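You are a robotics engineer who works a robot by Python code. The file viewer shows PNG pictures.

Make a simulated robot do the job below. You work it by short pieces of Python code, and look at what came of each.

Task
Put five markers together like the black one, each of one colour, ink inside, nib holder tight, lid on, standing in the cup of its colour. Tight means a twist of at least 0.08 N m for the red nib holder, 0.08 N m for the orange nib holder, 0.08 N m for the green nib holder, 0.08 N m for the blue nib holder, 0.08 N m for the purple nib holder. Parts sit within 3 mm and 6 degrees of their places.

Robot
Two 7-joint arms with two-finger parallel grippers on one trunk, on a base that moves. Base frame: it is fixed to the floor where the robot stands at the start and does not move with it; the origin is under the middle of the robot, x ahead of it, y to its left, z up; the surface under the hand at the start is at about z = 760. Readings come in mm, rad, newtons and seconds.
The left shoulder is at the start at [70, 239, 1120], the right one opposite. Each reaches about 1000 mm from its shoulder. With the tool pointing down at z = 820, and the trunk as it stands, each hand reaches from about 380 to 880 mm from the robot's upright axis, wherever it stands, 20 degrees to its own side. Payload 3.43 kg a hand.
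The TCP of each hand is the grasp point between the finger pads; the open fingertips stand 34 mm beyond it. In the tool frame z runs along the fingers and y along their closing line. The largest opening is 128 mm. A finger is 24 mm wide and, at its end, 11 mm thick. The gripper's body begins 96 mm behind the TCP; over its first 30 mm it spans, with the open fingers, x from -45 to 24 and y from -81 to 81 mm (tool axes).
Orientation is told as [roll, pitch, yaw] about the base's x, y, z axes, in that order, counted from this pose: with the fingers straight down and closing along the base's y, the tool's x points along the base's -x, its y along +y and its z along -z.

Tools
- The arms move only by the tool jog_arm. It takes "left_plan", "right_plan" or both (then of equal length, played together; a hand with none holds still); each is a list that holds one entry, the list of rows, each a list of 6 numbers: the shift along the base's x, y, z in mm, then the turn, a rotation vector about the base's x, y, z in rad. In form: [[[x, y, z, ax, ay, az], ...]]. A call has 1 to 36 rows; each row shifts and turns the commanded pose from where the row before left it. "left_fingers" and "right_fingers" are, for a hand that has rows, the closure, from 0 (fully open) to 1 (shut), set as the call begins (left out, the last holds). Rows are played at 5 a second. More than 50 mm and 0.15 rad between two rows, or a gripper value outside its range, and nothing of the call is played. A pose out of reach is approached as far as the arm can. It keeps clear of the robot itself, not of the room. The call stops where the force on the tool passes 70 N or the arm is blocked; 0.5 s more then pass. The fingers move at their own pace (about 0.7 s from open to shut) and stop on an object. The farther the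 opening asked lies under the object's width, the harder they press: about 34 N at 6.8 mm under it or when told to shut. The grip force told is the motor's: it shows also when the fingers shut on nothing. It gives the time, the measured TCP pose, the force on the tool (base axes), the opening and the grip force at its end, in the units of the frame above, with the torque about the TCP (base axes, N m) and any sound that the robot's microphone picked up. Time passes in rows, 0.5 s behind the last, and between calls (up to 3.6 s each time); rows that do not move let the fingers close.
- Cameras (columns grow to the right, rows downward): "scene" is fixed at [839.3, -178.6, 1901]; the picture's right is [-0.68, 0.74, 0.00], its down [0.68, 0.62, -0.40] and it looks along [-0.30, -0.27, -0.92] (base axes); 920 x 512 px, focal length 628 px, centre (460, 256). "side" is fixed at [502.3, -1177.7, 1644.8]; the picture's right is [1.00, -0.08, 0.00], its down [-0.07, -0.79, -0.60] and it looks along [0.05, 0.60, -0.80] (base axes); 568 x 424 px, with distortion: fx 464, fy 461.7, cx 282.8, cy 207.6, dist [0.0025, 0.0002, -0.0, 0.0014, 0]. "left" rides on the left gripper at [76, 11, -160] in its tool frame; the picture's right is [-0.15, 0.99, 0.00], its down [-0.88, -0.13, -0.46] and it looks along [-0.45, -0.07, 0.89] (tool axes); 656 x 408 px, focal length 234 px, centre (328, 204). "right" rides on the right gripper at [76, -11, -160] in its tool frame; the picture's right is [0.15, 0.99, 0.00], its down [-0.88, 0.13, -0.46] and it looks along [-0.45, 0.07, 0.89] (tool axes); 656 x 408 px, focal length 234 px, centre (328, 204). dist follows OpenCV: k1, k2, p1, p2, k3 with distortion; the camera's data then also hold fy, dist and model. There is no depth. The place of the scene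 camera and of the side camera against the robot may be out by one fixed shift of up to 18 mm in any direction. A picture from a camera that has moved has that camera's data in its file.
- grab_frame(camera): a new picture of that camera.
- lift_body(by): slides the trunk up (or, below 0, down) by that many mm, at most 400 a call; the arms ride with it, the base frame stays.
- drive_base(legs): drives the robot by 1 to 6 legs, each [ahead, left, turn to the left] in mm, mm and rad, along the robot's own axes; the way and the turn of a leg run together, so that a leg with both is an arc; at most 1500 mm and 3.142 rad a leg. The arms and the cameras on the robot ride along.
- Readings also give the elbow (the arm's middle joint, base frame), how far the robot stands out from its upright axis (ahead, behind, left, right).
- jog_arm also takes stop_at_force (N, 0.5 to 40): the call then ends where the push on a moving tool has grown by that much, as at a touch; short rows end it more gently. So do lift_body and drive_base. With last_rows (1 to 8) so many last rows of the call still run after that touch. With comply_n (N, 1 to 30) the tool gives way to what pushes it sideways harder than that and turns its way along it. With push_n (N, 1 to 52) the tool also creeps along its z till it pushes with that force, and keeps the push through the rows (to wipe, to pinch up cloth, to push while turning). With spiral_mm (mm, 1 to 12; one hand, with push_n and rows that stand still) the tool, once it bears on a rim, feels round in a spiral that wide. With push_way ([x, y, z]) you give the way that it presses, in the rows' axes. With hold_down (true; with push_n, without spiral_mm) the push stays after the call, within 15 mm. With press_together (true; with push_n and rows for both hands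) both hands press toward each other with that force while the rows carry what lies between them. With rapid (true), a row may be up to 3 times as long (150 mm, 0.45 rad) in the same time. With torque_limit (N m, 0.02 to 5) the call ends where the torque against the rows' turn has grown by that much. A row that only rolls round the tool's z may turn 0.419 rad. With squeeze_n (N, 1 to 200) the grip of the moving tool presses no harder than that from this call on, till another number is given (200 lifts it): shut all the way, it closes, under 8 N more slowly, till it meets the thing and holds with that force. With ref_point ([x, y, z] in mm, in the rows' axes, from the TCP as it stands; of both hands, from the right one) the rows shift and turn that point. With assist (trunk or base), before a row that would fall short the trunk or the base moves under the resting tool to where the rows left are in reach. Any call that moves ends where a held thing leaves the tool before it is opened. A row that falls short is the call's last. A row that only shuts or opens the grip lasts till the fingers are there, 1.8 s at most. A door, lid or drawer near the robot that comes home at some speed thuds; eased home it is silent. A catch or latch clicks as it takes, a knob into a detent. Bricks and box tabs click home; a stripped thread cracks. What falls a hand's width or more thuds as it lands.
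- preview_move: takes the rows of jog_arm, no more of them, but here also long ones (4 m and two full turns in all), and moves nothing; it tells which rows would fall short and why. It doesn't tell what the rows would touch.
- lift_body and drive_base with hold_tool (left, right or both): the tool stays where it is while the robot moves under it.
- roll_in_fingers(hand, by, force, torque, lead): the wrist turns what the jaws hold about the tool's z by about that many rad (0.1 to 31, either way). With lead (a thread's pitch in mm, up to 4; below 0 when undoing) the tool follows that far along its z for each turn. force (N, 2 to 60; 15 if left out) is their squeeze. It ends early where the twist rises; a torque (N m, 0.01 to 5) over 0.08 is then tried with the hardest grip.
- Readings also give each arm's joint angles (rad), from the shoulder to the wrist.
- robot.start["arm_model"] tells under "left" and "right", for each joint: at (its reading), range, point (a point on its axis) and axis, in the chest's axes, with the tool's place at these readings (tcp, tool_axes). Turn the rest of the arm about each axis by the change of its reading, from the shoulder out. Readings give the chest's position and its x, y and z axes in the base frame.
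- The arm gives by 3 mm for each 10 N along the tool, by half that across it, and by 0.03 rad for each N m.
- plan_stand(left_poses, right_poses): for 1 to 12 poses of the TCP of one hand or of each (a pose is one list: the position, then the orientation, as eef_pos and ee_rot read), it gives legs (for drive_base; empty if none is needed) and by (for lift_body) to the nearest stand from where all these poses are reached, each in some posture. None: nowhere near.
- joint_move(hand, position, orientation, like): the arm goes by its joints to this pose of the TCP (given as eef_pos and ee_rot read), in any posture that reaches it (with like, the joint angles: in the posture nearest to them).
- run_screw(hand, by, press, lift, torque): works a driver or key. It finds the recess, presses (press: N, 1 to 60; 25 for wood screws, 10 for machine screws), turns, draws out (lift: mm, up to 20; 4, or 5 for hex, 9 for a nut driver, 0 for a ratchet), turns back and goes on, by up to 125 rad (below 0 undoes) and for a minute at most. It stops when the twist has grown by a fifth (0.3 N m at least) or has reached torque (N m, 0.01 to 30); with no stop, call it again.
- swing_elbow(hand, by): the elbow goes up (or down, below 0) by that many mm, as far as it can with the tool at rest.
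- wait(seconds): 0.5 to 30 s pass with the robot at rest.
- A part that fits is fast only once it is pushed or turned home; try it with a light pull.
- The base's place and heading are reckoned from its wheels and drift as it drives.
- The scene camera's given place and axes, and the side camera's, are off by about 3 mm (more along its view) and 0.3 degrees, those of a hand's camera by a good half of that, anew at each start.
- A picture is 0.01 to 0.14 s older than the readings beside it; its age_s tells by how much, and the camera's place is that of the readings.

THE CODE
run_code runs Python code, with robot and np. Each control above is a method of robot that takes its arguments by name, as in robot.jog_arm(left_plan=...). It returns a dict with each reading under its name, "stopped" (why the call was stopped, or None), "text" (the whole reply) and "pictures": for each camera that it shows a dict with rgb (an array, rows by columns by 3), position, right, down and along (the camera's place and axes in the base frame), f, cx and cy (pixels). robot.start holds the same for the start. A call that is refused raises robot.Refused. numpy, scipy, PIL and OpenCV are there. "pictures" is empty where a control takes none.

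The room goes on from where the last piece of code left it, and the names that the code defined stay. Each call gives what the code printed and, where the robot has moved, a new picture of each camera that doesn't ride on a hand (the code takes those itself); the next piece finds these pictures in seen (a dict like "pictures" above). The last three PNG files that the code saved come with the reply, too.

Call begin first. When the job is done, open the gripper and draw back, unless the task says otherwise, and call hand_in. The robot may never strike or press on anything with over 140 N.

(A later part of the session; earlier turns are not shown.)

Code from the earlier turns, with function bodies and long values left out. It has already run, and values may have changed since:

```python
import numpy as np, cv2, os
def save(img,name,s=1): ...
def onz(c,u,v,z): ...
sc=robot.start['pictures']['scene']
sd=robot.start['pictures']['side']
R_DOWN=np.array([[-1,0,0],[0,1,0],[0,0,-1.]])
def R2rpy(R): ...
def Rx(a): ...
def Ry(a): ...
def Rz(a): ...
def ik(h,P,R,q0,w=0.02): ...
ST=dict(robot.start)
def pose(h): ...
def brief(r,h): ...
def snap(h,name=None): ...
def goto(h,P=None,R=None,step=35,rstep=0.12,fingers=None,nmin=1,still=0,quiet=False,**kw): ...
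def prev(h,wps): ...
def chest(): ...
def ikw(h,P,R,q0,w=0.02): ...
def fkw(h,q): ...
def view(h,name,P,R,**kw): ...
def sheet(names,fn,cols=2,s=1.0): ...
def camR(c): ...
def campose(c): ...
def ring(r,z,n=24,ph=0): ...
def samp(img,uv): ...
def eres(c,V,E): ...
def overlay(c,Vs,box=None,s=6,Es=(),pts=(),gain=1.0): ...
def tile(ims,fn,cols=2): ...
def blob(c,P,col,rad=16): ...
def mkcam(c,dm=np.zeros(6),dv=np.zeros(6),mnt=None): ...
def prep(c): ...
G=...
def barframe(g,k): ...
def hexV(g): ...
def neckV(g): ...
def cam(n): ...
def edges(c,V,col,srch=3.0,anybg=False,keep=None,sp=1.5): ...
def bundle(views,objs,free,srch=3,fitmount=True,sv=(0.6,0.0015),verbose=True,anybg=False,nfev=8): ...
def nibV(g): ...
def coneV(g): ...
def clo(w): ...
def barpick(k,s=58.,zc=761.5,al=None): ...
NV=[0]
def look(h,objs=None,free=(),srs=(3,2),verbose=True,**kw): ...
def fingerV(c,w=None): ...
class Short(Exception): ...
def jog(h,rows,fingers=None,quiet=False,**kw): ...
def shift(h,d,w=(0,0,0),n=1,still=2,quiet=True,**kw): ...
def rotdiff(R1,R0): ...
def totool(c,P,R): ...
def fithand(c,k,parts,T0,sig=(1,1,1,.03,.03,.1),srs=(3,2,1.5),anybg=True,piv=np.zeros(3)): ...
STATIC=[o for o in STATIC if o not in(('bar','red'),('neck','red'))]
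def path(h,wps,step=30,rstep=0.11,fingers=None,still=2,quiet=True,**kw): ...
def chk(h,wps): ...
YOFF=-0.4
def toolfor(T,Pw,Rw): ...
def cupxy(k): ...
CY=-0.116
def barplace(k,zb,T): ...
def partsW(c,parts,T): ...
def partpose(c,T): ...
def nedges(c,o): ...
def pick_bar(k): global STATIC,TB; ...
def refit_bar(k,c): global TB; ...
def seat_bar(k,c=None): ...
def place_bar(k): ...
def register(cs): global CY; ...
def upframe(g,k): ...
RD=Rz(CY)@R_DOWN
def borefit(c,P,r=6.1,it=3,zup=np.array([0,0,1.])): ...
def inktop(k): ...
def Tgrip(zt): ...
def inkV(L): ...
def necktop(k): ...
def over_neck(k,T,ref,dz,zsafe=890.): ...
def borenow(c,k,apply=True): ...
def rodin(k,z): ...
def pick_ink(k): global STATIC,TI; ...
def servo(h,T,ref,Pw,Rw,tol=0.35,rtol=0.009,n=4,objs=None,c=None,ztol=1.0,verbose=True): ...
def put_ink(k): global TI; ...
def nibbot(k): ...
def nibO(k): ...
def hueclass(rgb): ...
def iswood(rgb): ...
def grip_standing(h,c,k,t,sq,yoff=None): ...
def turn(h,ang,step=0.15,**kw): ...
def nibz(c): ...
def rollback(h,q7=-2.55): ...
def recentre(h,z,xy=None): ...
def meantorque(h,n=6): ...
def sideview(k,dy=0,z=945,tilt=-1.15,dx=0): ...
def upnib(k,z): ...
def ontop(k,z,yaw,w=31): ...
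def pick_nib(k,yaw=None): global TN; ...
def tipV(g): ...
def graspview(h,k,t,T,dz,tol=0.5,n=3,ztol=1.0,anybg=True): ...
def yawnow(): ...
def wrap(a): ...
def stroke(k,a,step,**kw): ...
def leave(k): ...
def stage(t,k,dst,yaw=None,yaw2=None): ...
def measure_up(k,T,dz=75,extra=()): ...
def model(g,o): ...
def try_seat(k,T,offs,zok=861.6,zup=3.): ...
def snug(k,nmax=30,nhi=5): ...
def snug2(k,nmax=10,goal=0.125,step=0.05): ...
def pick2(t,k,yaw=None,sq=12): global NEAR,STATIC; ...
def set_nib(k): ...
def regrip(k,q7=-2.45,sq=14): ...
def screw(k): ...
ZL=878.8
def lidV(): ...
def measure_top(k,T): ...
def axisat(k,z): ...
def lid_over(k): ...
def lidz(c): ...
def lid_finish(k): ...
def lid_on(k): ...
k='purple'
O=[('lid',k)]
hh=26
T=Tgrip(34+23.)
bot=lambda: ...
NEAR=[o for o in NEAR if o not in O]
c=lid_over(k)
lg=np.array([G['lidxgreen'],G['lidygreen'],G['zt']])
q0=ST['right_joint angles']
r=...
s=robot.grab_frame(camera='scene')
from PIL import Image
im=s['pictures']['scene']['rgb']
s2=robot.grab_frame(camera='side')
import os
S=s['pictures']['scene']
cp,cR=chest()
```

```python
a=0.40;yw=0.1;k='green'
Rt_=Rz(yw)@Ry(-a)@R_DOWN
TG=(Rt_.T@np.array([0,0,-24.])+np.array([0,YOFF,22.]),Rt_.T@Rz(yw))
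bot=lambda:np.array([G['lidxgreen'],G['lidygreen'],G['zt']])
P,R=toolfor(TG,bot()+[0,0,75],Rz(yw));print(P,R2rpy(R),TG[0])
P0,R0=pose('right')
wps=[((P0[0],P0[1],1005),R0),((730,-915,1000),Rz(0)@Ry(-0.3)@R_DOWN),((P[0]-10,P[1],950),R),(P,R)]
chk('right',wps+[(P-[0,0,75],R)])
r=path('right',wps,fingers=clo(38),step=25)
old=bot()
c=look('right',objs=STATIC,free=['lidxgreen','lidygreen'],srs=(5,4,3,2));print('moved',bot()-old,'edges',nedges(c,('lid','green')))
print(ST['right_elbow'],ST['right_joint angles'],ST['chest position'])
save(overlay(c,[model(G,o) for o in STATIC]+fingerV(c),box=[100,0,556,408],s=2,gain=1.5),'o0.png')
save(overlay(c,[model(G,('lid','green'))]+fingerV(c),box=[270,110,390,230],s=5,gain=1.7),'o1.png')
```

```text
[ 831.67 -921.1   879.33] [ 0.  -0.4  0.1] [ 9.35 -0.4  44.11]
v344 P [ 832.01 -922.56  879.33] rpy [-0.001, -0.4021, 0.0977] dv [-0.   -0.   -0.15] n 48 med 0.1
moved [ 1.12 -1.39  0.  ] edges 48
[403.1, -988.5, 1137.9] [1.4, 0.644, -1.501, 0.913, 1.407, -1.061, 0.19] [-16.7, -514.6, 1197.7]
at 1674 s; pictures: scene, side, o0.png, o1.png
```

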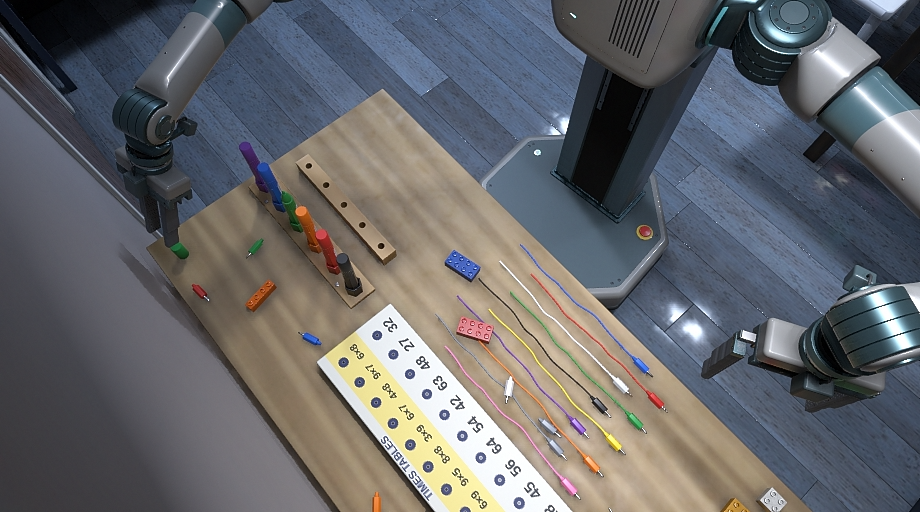

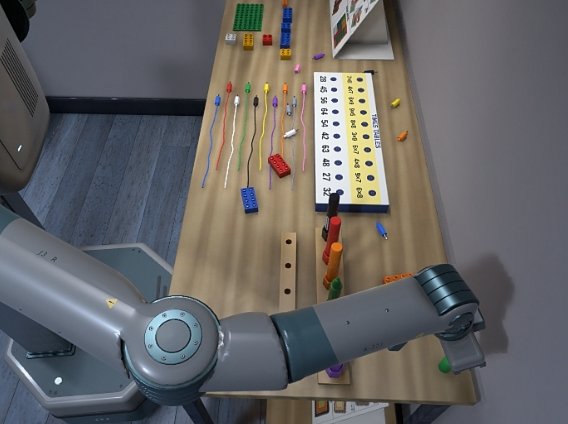

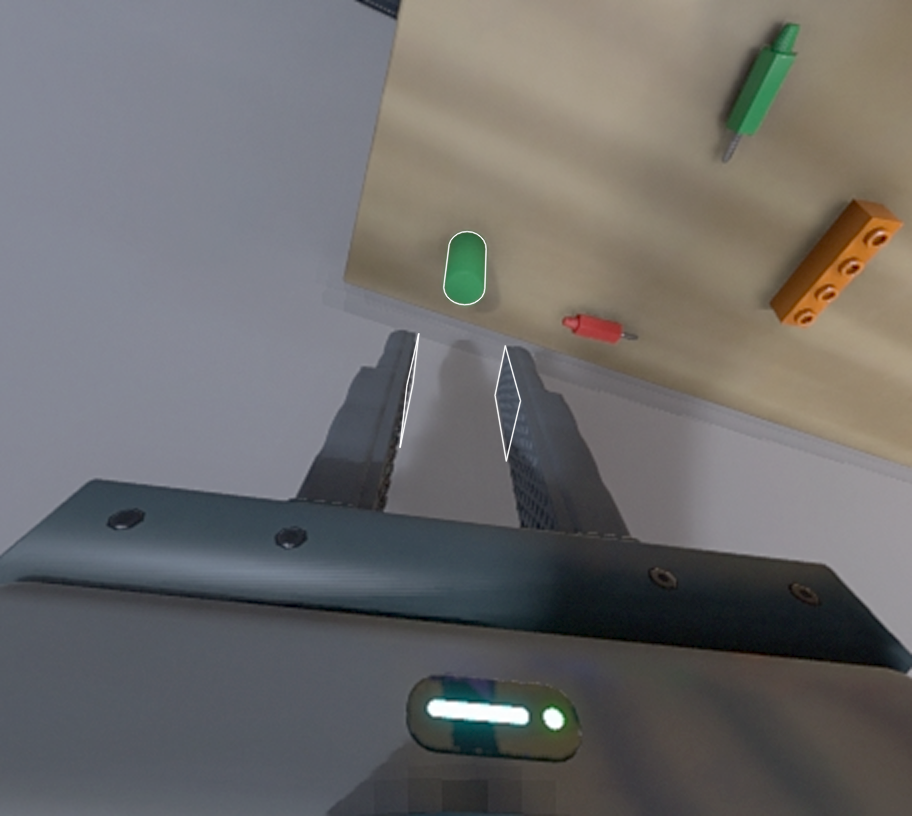

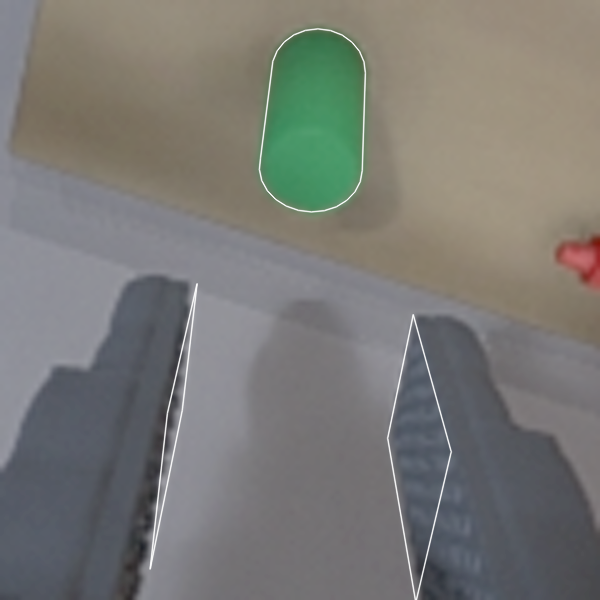

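```python
p,_=partpose(c,TG);d=bot()+[0,0,40]-p;print(d)
r=shift('right',d,n=8,stop_at_force=3);assert not r['stopped']
c=graspview('right','green','lid',TG,40,tol=1.0,n=2,ztol=2,anybg=False)
r=shift('right',c['d']+[0,0,-38],n=12,stop_at_force=3);assert not r['stopped']
c=graspview('right','green','lid',TG,1,tol=0.6,n=3,ztol=1.2,anybg=False)
print(ST['right_eef_pos'],ST['right_wrist_force'])
save(overlay(c,[model(G,('lid','green'))]+fingerV(c),box=[270,110,390,230],s=5,gain=1.7),'o1.png')
```

```text
[  0.68   0.11 -35.01]
   v345 part [ 839.77 -921.37] err [-1.03 -1.54  0.67] [0.0003, 0.0012, -0.0] edges 54
   v346 part [ 840.98 -921.35] err [-0.11  0.26  0.68] [0.0001, 0.0011, -0.0] edges 54
   v347 part [ 839.99 -922.72] err [-1.32 -0.16 -1.47] [0.0008, 0.0017, -0.0] edges 55
   v348 part [ 840.55 -921.52] err [ 0.34  0.29 -0.74] [0.0008, 0.0018, -0.0] edges 55
[831.4, -922.0, 806.3] [0.6, 0.3, -0.6]
at 1681 s; pictures: scene, side, o1.png
```

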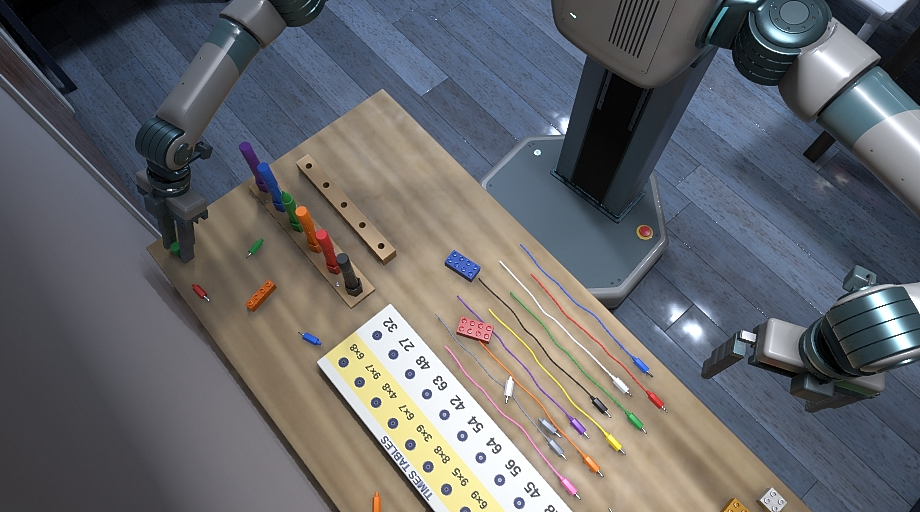

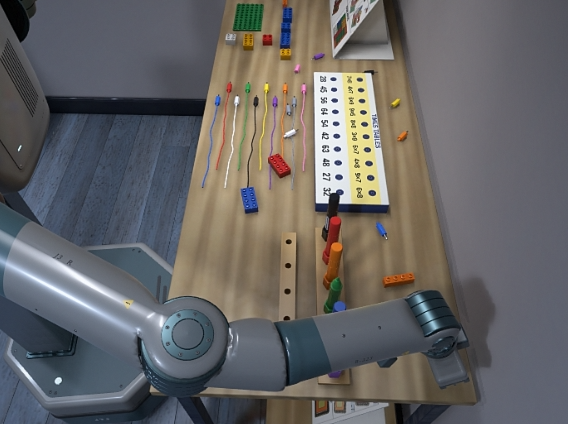

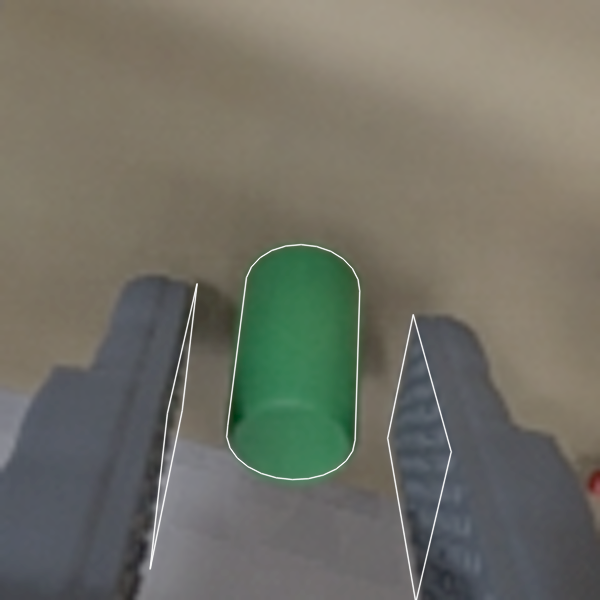

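```python
p,Rr=totool(c,bot(),np.eye(3));print(p,Rr[:,2])
TG2=(np.array([p[0],YOFF,p[2]]),TG[1])
jog('right',[[0]*6]*7,fingers=1,squeeze_n=18)
r=shift('right',(0,0,20),n=4,still=0,stop_at_force=6,quiet=False);assert not r['stopped']
print(ST['right_grip_width']);assert 19<ST['right_grip_width']<22.5
STATIC=[o for o in STATIC if o!=('lid','green')]
shift('right',(0,0,80),n=4)
NV[0]+=1;n='v%d'%NV[0];snap('right',n);c=cam(n)
save(overlay(c,partsW(c,[(lidV(),None)],TG2)+fingerV(c),box=[270,110,390,230],s=5,gain=1.7),'o1.png')
```

```text
[ 9.69 -0.14 45.85] [-0.39 -0.   -0.92]
right pos [ 831.3 -921.7  805.8] rot [-0.001, -0.402, 0.098] F [-0.4, -0.3, -0.2] T [0.01, -0.02, 0.03] w 21.1 gf 16.3 stop None
right pos [ 831.3 -921.8  826.7] rot [-0.001, -0.402, 0.098] F [-0.5, -1.5, 0.3] T [0.03, -0.03, 0.01] w 21.1 gf 16.5 stop None
21.1
at 1686 s; pictures: scene, side, o1.png
```

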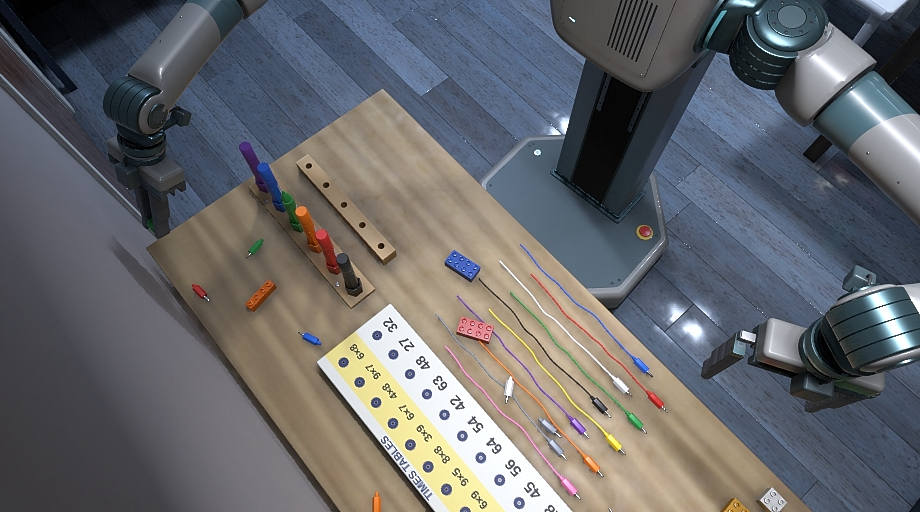

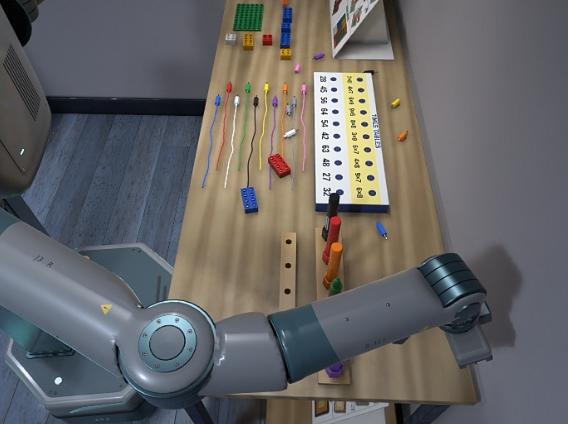

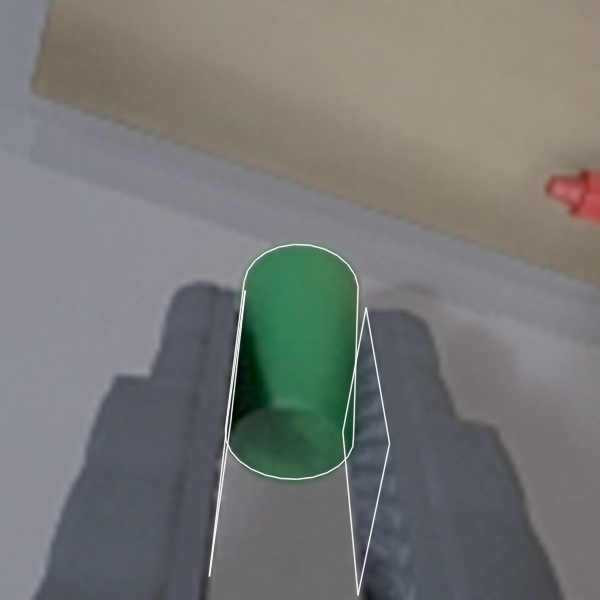

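```python
tgt=np.array([485.,-720.,G['zt']])
P,R=toolfor(TG2,tgt+[0,0,25],Rz(CY));P0,R0=pose('right')
wps=[((P0[0]-15,P0[1],1015),R0),((P[0]+20,P[1],1015),R),((P[0],P[1],900),R),(P,R)]
chk('right',wps+[(P-[0,0,27],R)])
path('right',wps,step=25)
c=look('right');p,Rr=partpose(c,TG2);print(p,Rr[:,2],ST['right_elbow'])
w=np.cross(Rr[:,2],[0,0,1.])
shift('right',(0,0,-(p[2]-G['zt']-6)),w if np.abs(w).max()>0.004 else (0,0,0),n=5,stop_at_force=3)
r=shift('right',(0,0,-10),n=12,still=0,stop_at_force=2,quiet=False)
c=look('right');p,Rr=partpose(c,TG2);print(p,Rr[:,2])
save(overlay(c,partsW(c,[(lidV(),None)],TG2)+[model(G,o) for o in STATIC],box=[100,0,556,408],s=2,gain=1.5),'o1.png')
```

```text
v350 P [ 475.95 -719.24  830.64] rpy [-0.0005, -0.3993, -0.1152] dv [-0.28 -0.06  0.27] n 100 med 0.13
[ 484.74 -720.69  784.63] [0. 0. 1.] [348.9, -1043.2, 1093.8]
   !! stopped in row 12 (right hand): the force on the tool changed by as much as was asked; the commanded pose now lies on the row's line, as far along as the tool got
right pos [ 475.4 -718.9  805.2] rot [0.0, -0.398, -0.116] F [0.2, -0.4, 0.8] T [-0.04, -0.01, 0.0] w 21.1 gf 16.1 stop stopped in row 12 (right hand): the force on the tool changed by as much as was asked; the commanded pose now lies on the row's line, as far along as the tool got
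v351 P [ 475.9  -719.88  806.17] rpy [-0.0004, -0.3985, -0.1152] dv [ 0.12 -0.11  0.3 ] n 29 med 0.13
[ 484.65 -721.32  760.16] [0. 0. 1.]
at 1697 s; pictures: scene, side, o1.png
```

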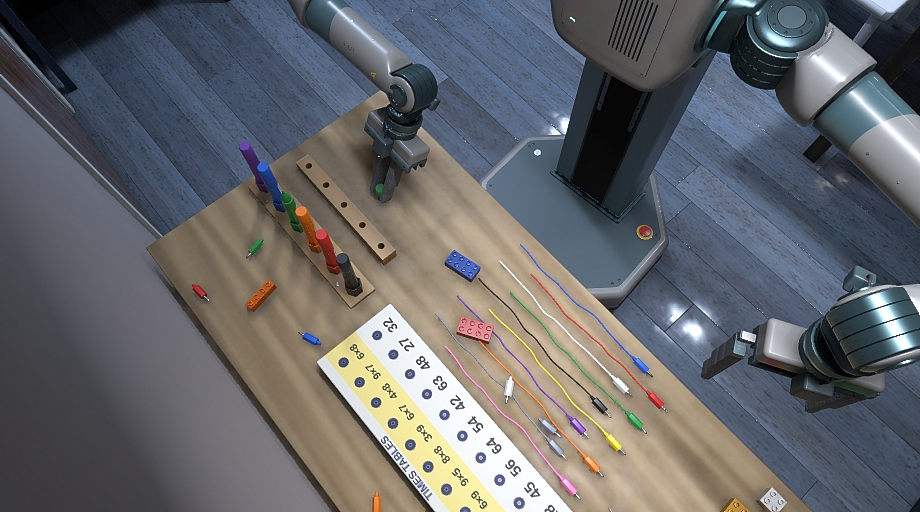

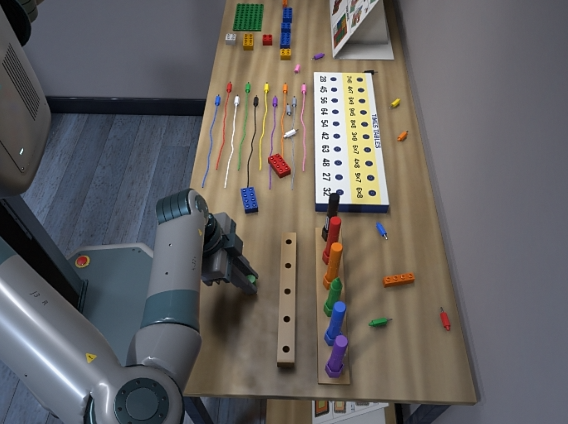

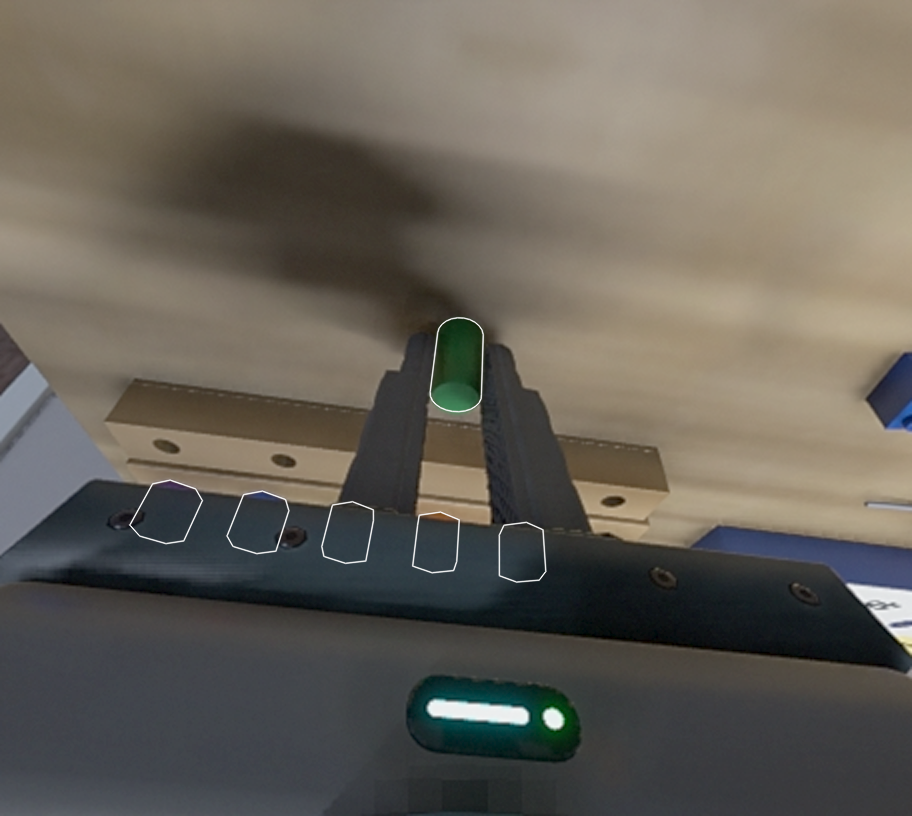

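```python
G['lidxgreen'],G['lidygreen']=p[0],p[1]
jog('right',[[0]*6]*4,fingers=clo(38),quiet=True)
shift('right',(0,0,70),n=5)
TL=pick2('lid','green',sq=25);k='green';print(TL[0])
c=lid_over(k)
```

```text
v352 P [ 485.14 -722.84  850.58] rpy [0.0003, -0.0018, -0.1131] dv [-0.   -0.    0.09] n 38 med 0.11
moved [0.24 0.15 0.  ] edges 38
  servo v352 err [-0.29  2.07 -8.51] [-0.0001, 0.0018, -0.0024] n 38
  servo v353 err [-0.57 -0.13  1.29] [0.0001, 0.0015, -0.0013] n 38
  servo v355 err [-0.12 -1.08 -0.78] [0.0013, 0.0014, -0.0022] n 26
  servo v356 err [ 0.6  -0.25  0.05] [0.0014, 0.0022, -0.0012] n 29
  servo v357 err [ 0.02  0.32 -0.59] [0.0007, 0.0022, -0.0017] n 28
in tool [ 0.02 -0.07 46.59] [   -2.24    -0.42 -1000.  ]
right pos [ 483.8 -721.9  806.5] rot [-0.003, 0.0, -0.114] F [0.7, -0.1, -0.3] T [0.01, -0.01, -0.02] w 21.1 gf 23.0 stop None
right pos [ 483.4 -721.3  825.6] rot [-0.003, 0.001, -0.114] F [-0.7, -0.2, 0.6] T [0.0, -0.02, -0.01] w 21.1 gf 22.6 stop None
[ 0.02 -0.4  46.59]
marker top off the cup centre [-0.41  0.03] [15, 14, 13]
  servo v361 err [ -9.29   2.37 -30.28] [-0.0023, -0.0121, 0.0013] n 147
  servo v362 err [ 1.33  1.41 -0.24] [-0.0001, -0.0014, 0.0023] n 161
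  servo v363 err [-0.48 -0.01  0.57] [-0.0008, -0.0016, 0.002] n 163
at 1727 s; pictures: scene, side, o0.png, up.png, o1.png
```

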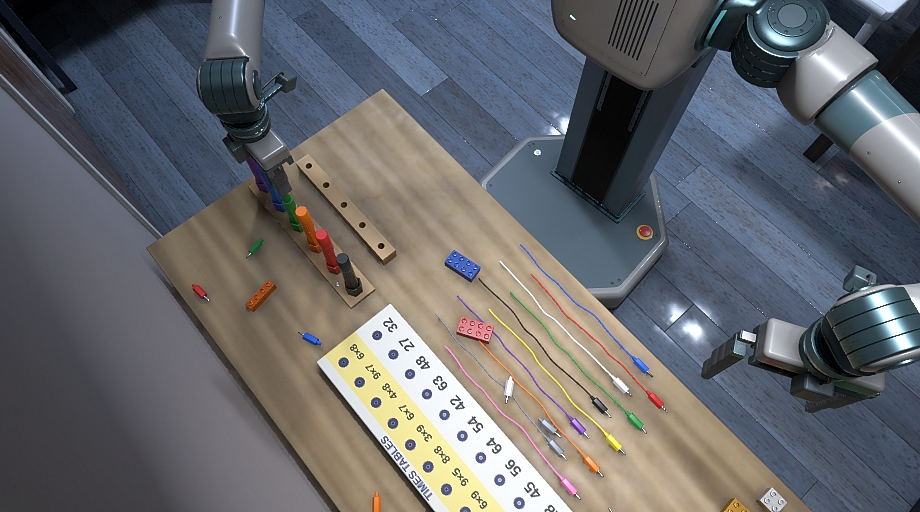

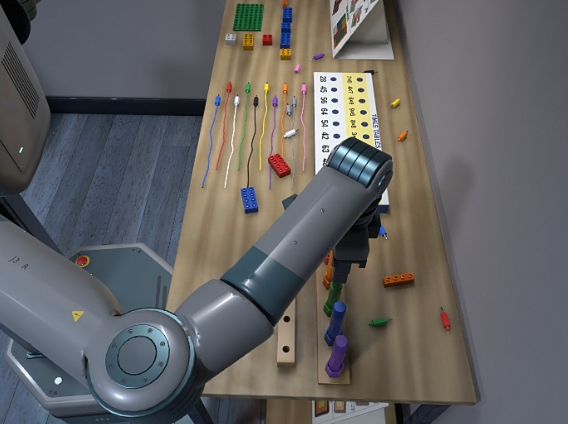

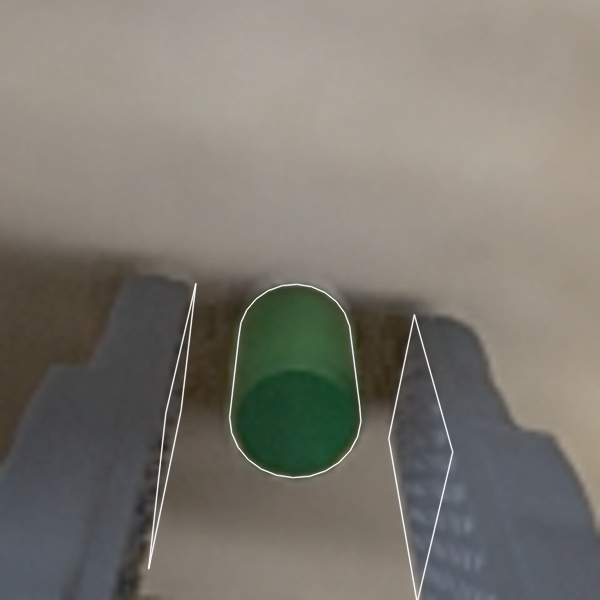

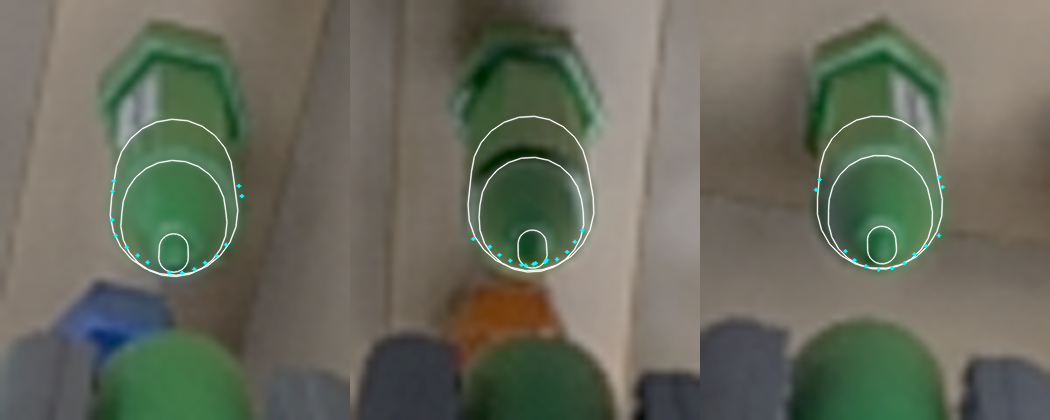

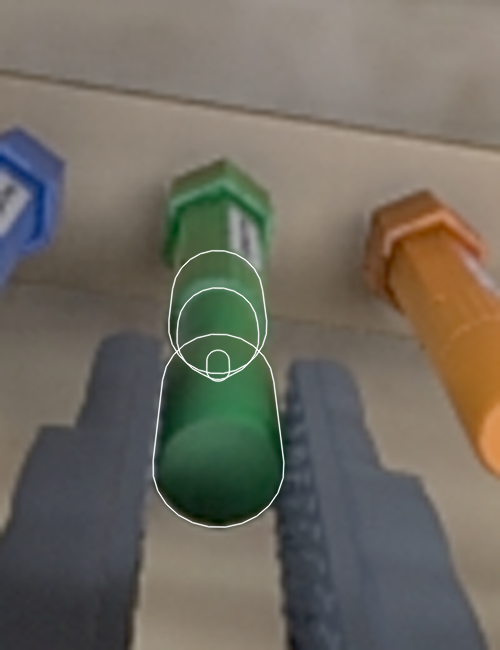

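```python
lid_on(k)
print(ST['right_eef_pos'],ST['right_grip_width'])
```

```text
servo v364 err [-0.21 -1.16 -0.79] [-0.0003, -0.0004, 0.0023] n 176
  servo v365 err [-0.46  0.23 -0.93] [-0.0017, -0.0007, 0.0018] n 175
  servo v366 err [-0.19 -0.48  0.25] [-0.0012, -0.0011, 0.0022] n 177
  servo v367 err [ 0.28 -0.01  0.03] [-0.0012, -0.0011, 0.0022] n 176
   !! heard: snap | stopped in row 17 (right hand): the force on the tool changed by as much as was asked; the commanded pose now lies on the row's line, as far along as the tool got
right pos [ 645.1 -791.9  924.6] rot [0.0, -0.001, -0.116] F [-0.6, 0.2, -0.3] T [0.03, 0.07, 0.01] w 21.1 gf 22.6 stop stopped in row 17 (right hand): the force on the tool changed by as much as was asked; the commanded pose now lies on the row's line, as far along as the tool got
v368 P [ 644.46 -791.14  924.78] rpy [-0.0008, -0.0008, -0.1171] dv [-0.36  0.45  0.73] n 189 med 0.2
   lid bottom above seat -0.6 off [0.9 0.3]
SNAP
right pos [ 644.6 -791.8  924.3] rot [0.0, -0.005, -0.118] F [-0.5, -0.3, 10.6] T [-0.03, 0.04, 0.0] w 21.1 gf 22.1 stop None
   lid bottom above seat -0.9 off [0.65 0.43]
[644.1, -790.3, 980.6] 35.8
at 1741 s; pictures: scene, side
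```

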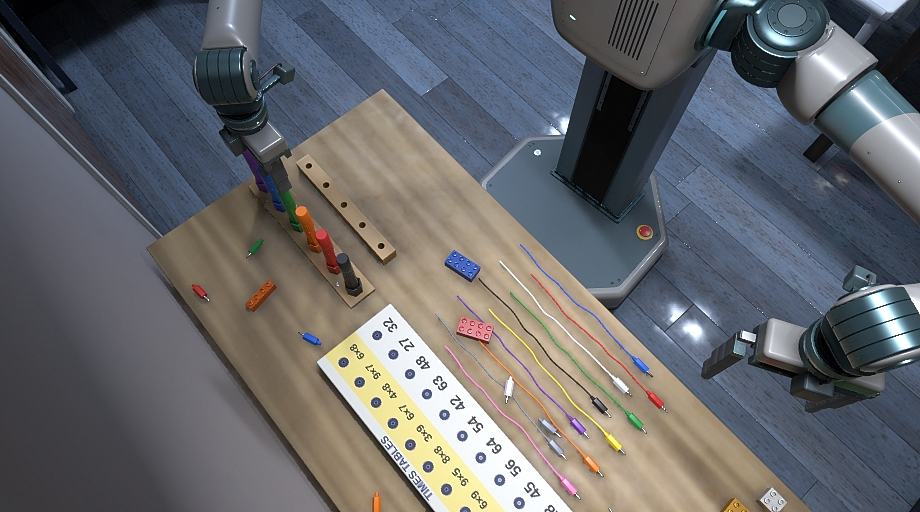

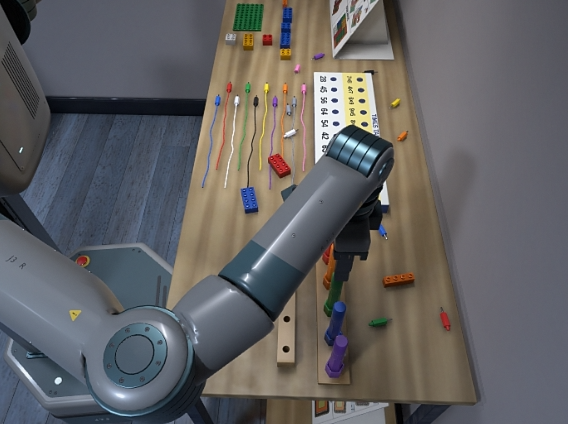

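```python
c=sideview('green',dy=30,z=965)
ks=['purple','blue','green','orange','red']
im=c['rgb'];print(im.shape)
def lidat(x,y,z0): return lidV()+np.array([x,y,z0])
Vs=[lidat(G['cupx'+kk],G['cupy'+kk],ZL) for kk in ks]+[lidat(665,-612.6,ZL)]
save(overlay(c,[],box=[60,0,600,260],s=3,gain=1.4),'f0.png')
save(overlay(c,Vs,box=[60,0,600,260],s=3,gain=1.4),'f1.png')
```

```text
v370 P [ 643.64 -763.45  965.38] rpy [-0.0038, -1.1449, -0.1096] dv [-0.33  1.    0.09] n 12 med 0.31
(408, 656, 3)
at 1744 s; pictures: scene, side, f0.png, f1.png
```

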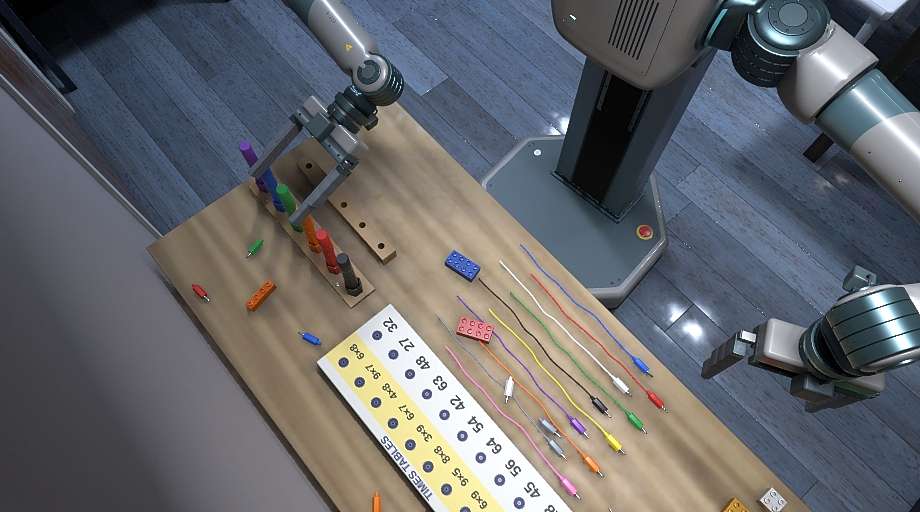

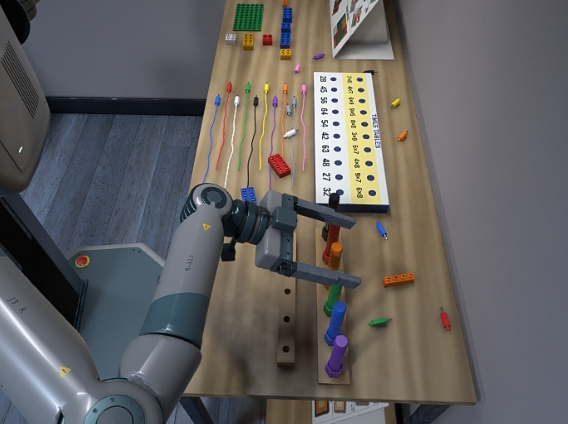

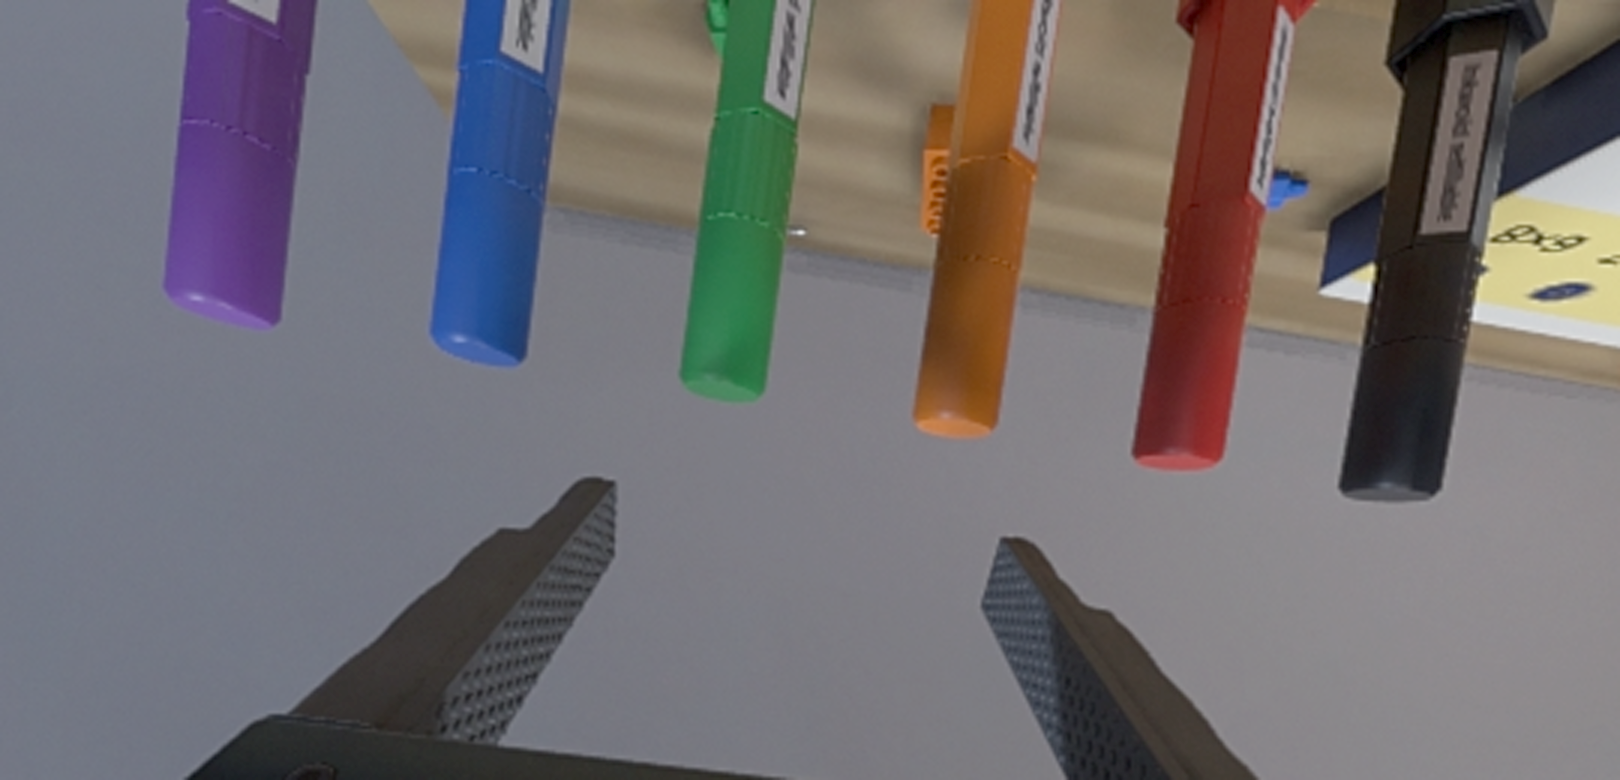

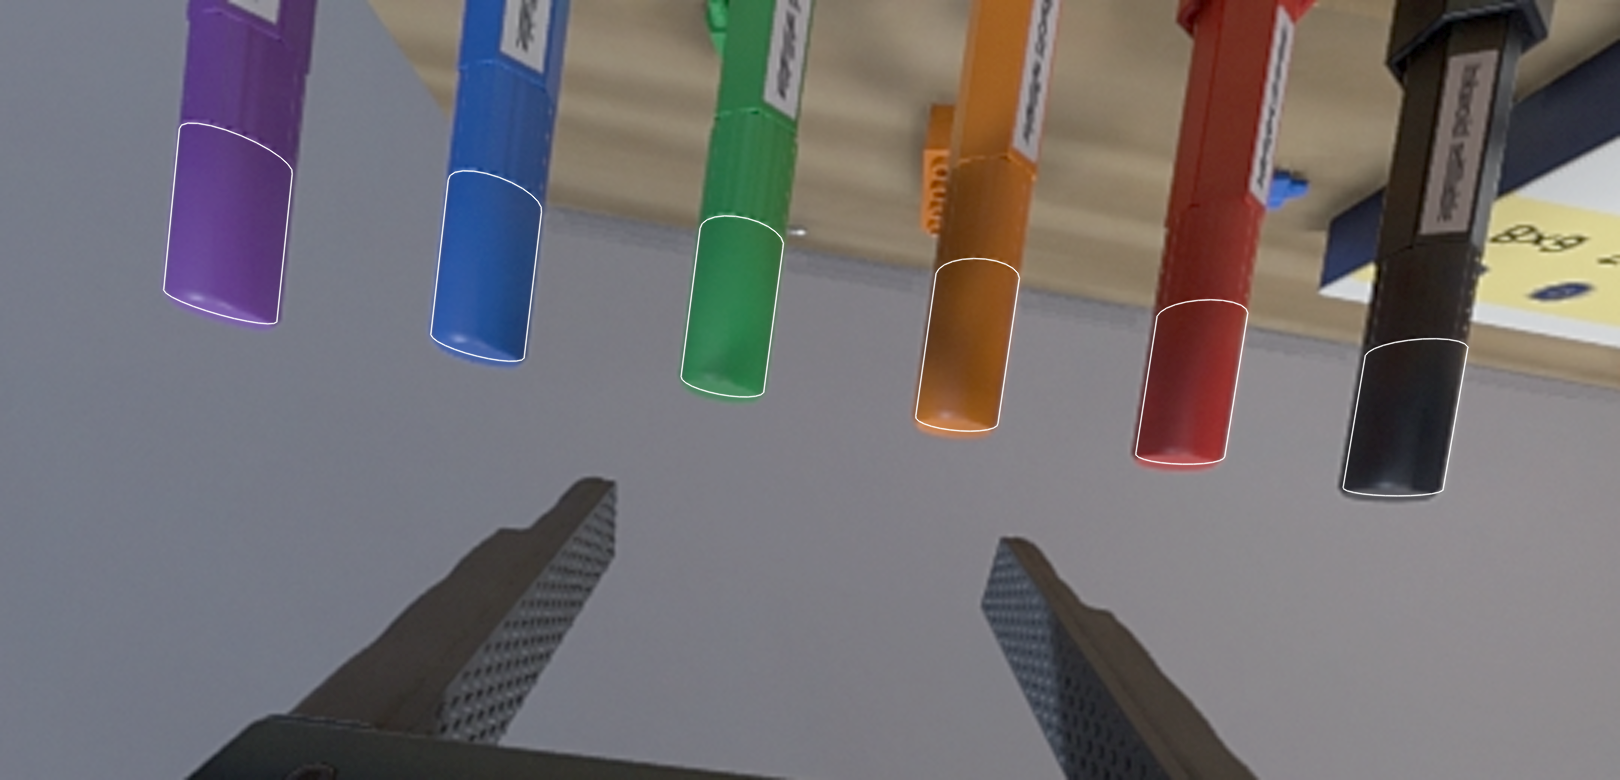

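```python
P0,R0=pose('right')
wps=[((P0[0]-10,P0[1],1020),R0),((520,-800,1060),Rz(CY)@Ry(-0.5)@R_DOWN),((400,-1010,1080),RD)]
chk('right',wps);path('right',wps,step=25)
jog('right',[[0]*6]*5,fingers=0)
s=robot.grab_frame(camera='scene')['pictures']['scene'];s2=robot.grab_frame(camera='side')['pictures']['side']
def rgb(x): return x['rgb'] if isinstance(x,dict) else x
A=rgb(sc);B=s['rgb']
Image.fromarray(np.vstack([A,B])).resize((1380,1536),Image.LANCZOS).save('cmp_scene.png')
A2=rgb(sd);B2=s2['rgb']
Image.fromarray(np.hstack([A2[:,150:500],B2[:,150:500]])).resize((1750,1060),Image.LANCZOS).save('cmp_side.png')
D=np.abs(A.astype(int)-B.astype(int)).max(2).clip(0,85)*3
Image.fromarray(D.astype(np.uint8)).resize((1380,768)).save('diff.png')
print(ST['right_eef_pos'],ST['right_grip_width'],ST['left_eef_pos'],ST['left_grip_width'])
```

```text
right pos [  399.3 -1010.5  1080.5] rot [-0.001, 0.0, -0.123] F [-1.4, 0.4, -0.2] T [-0.02, -0.02, 0.01] w 128.1 gf 0.1 stop None
[399.3, -1010.5, 1080.5] 128.1 [440.9, -2.2, 1080.1] 127.7
at 1751 s; pictures: scene, side, cmp_scene.png, cmp_side.png, diff.png
```

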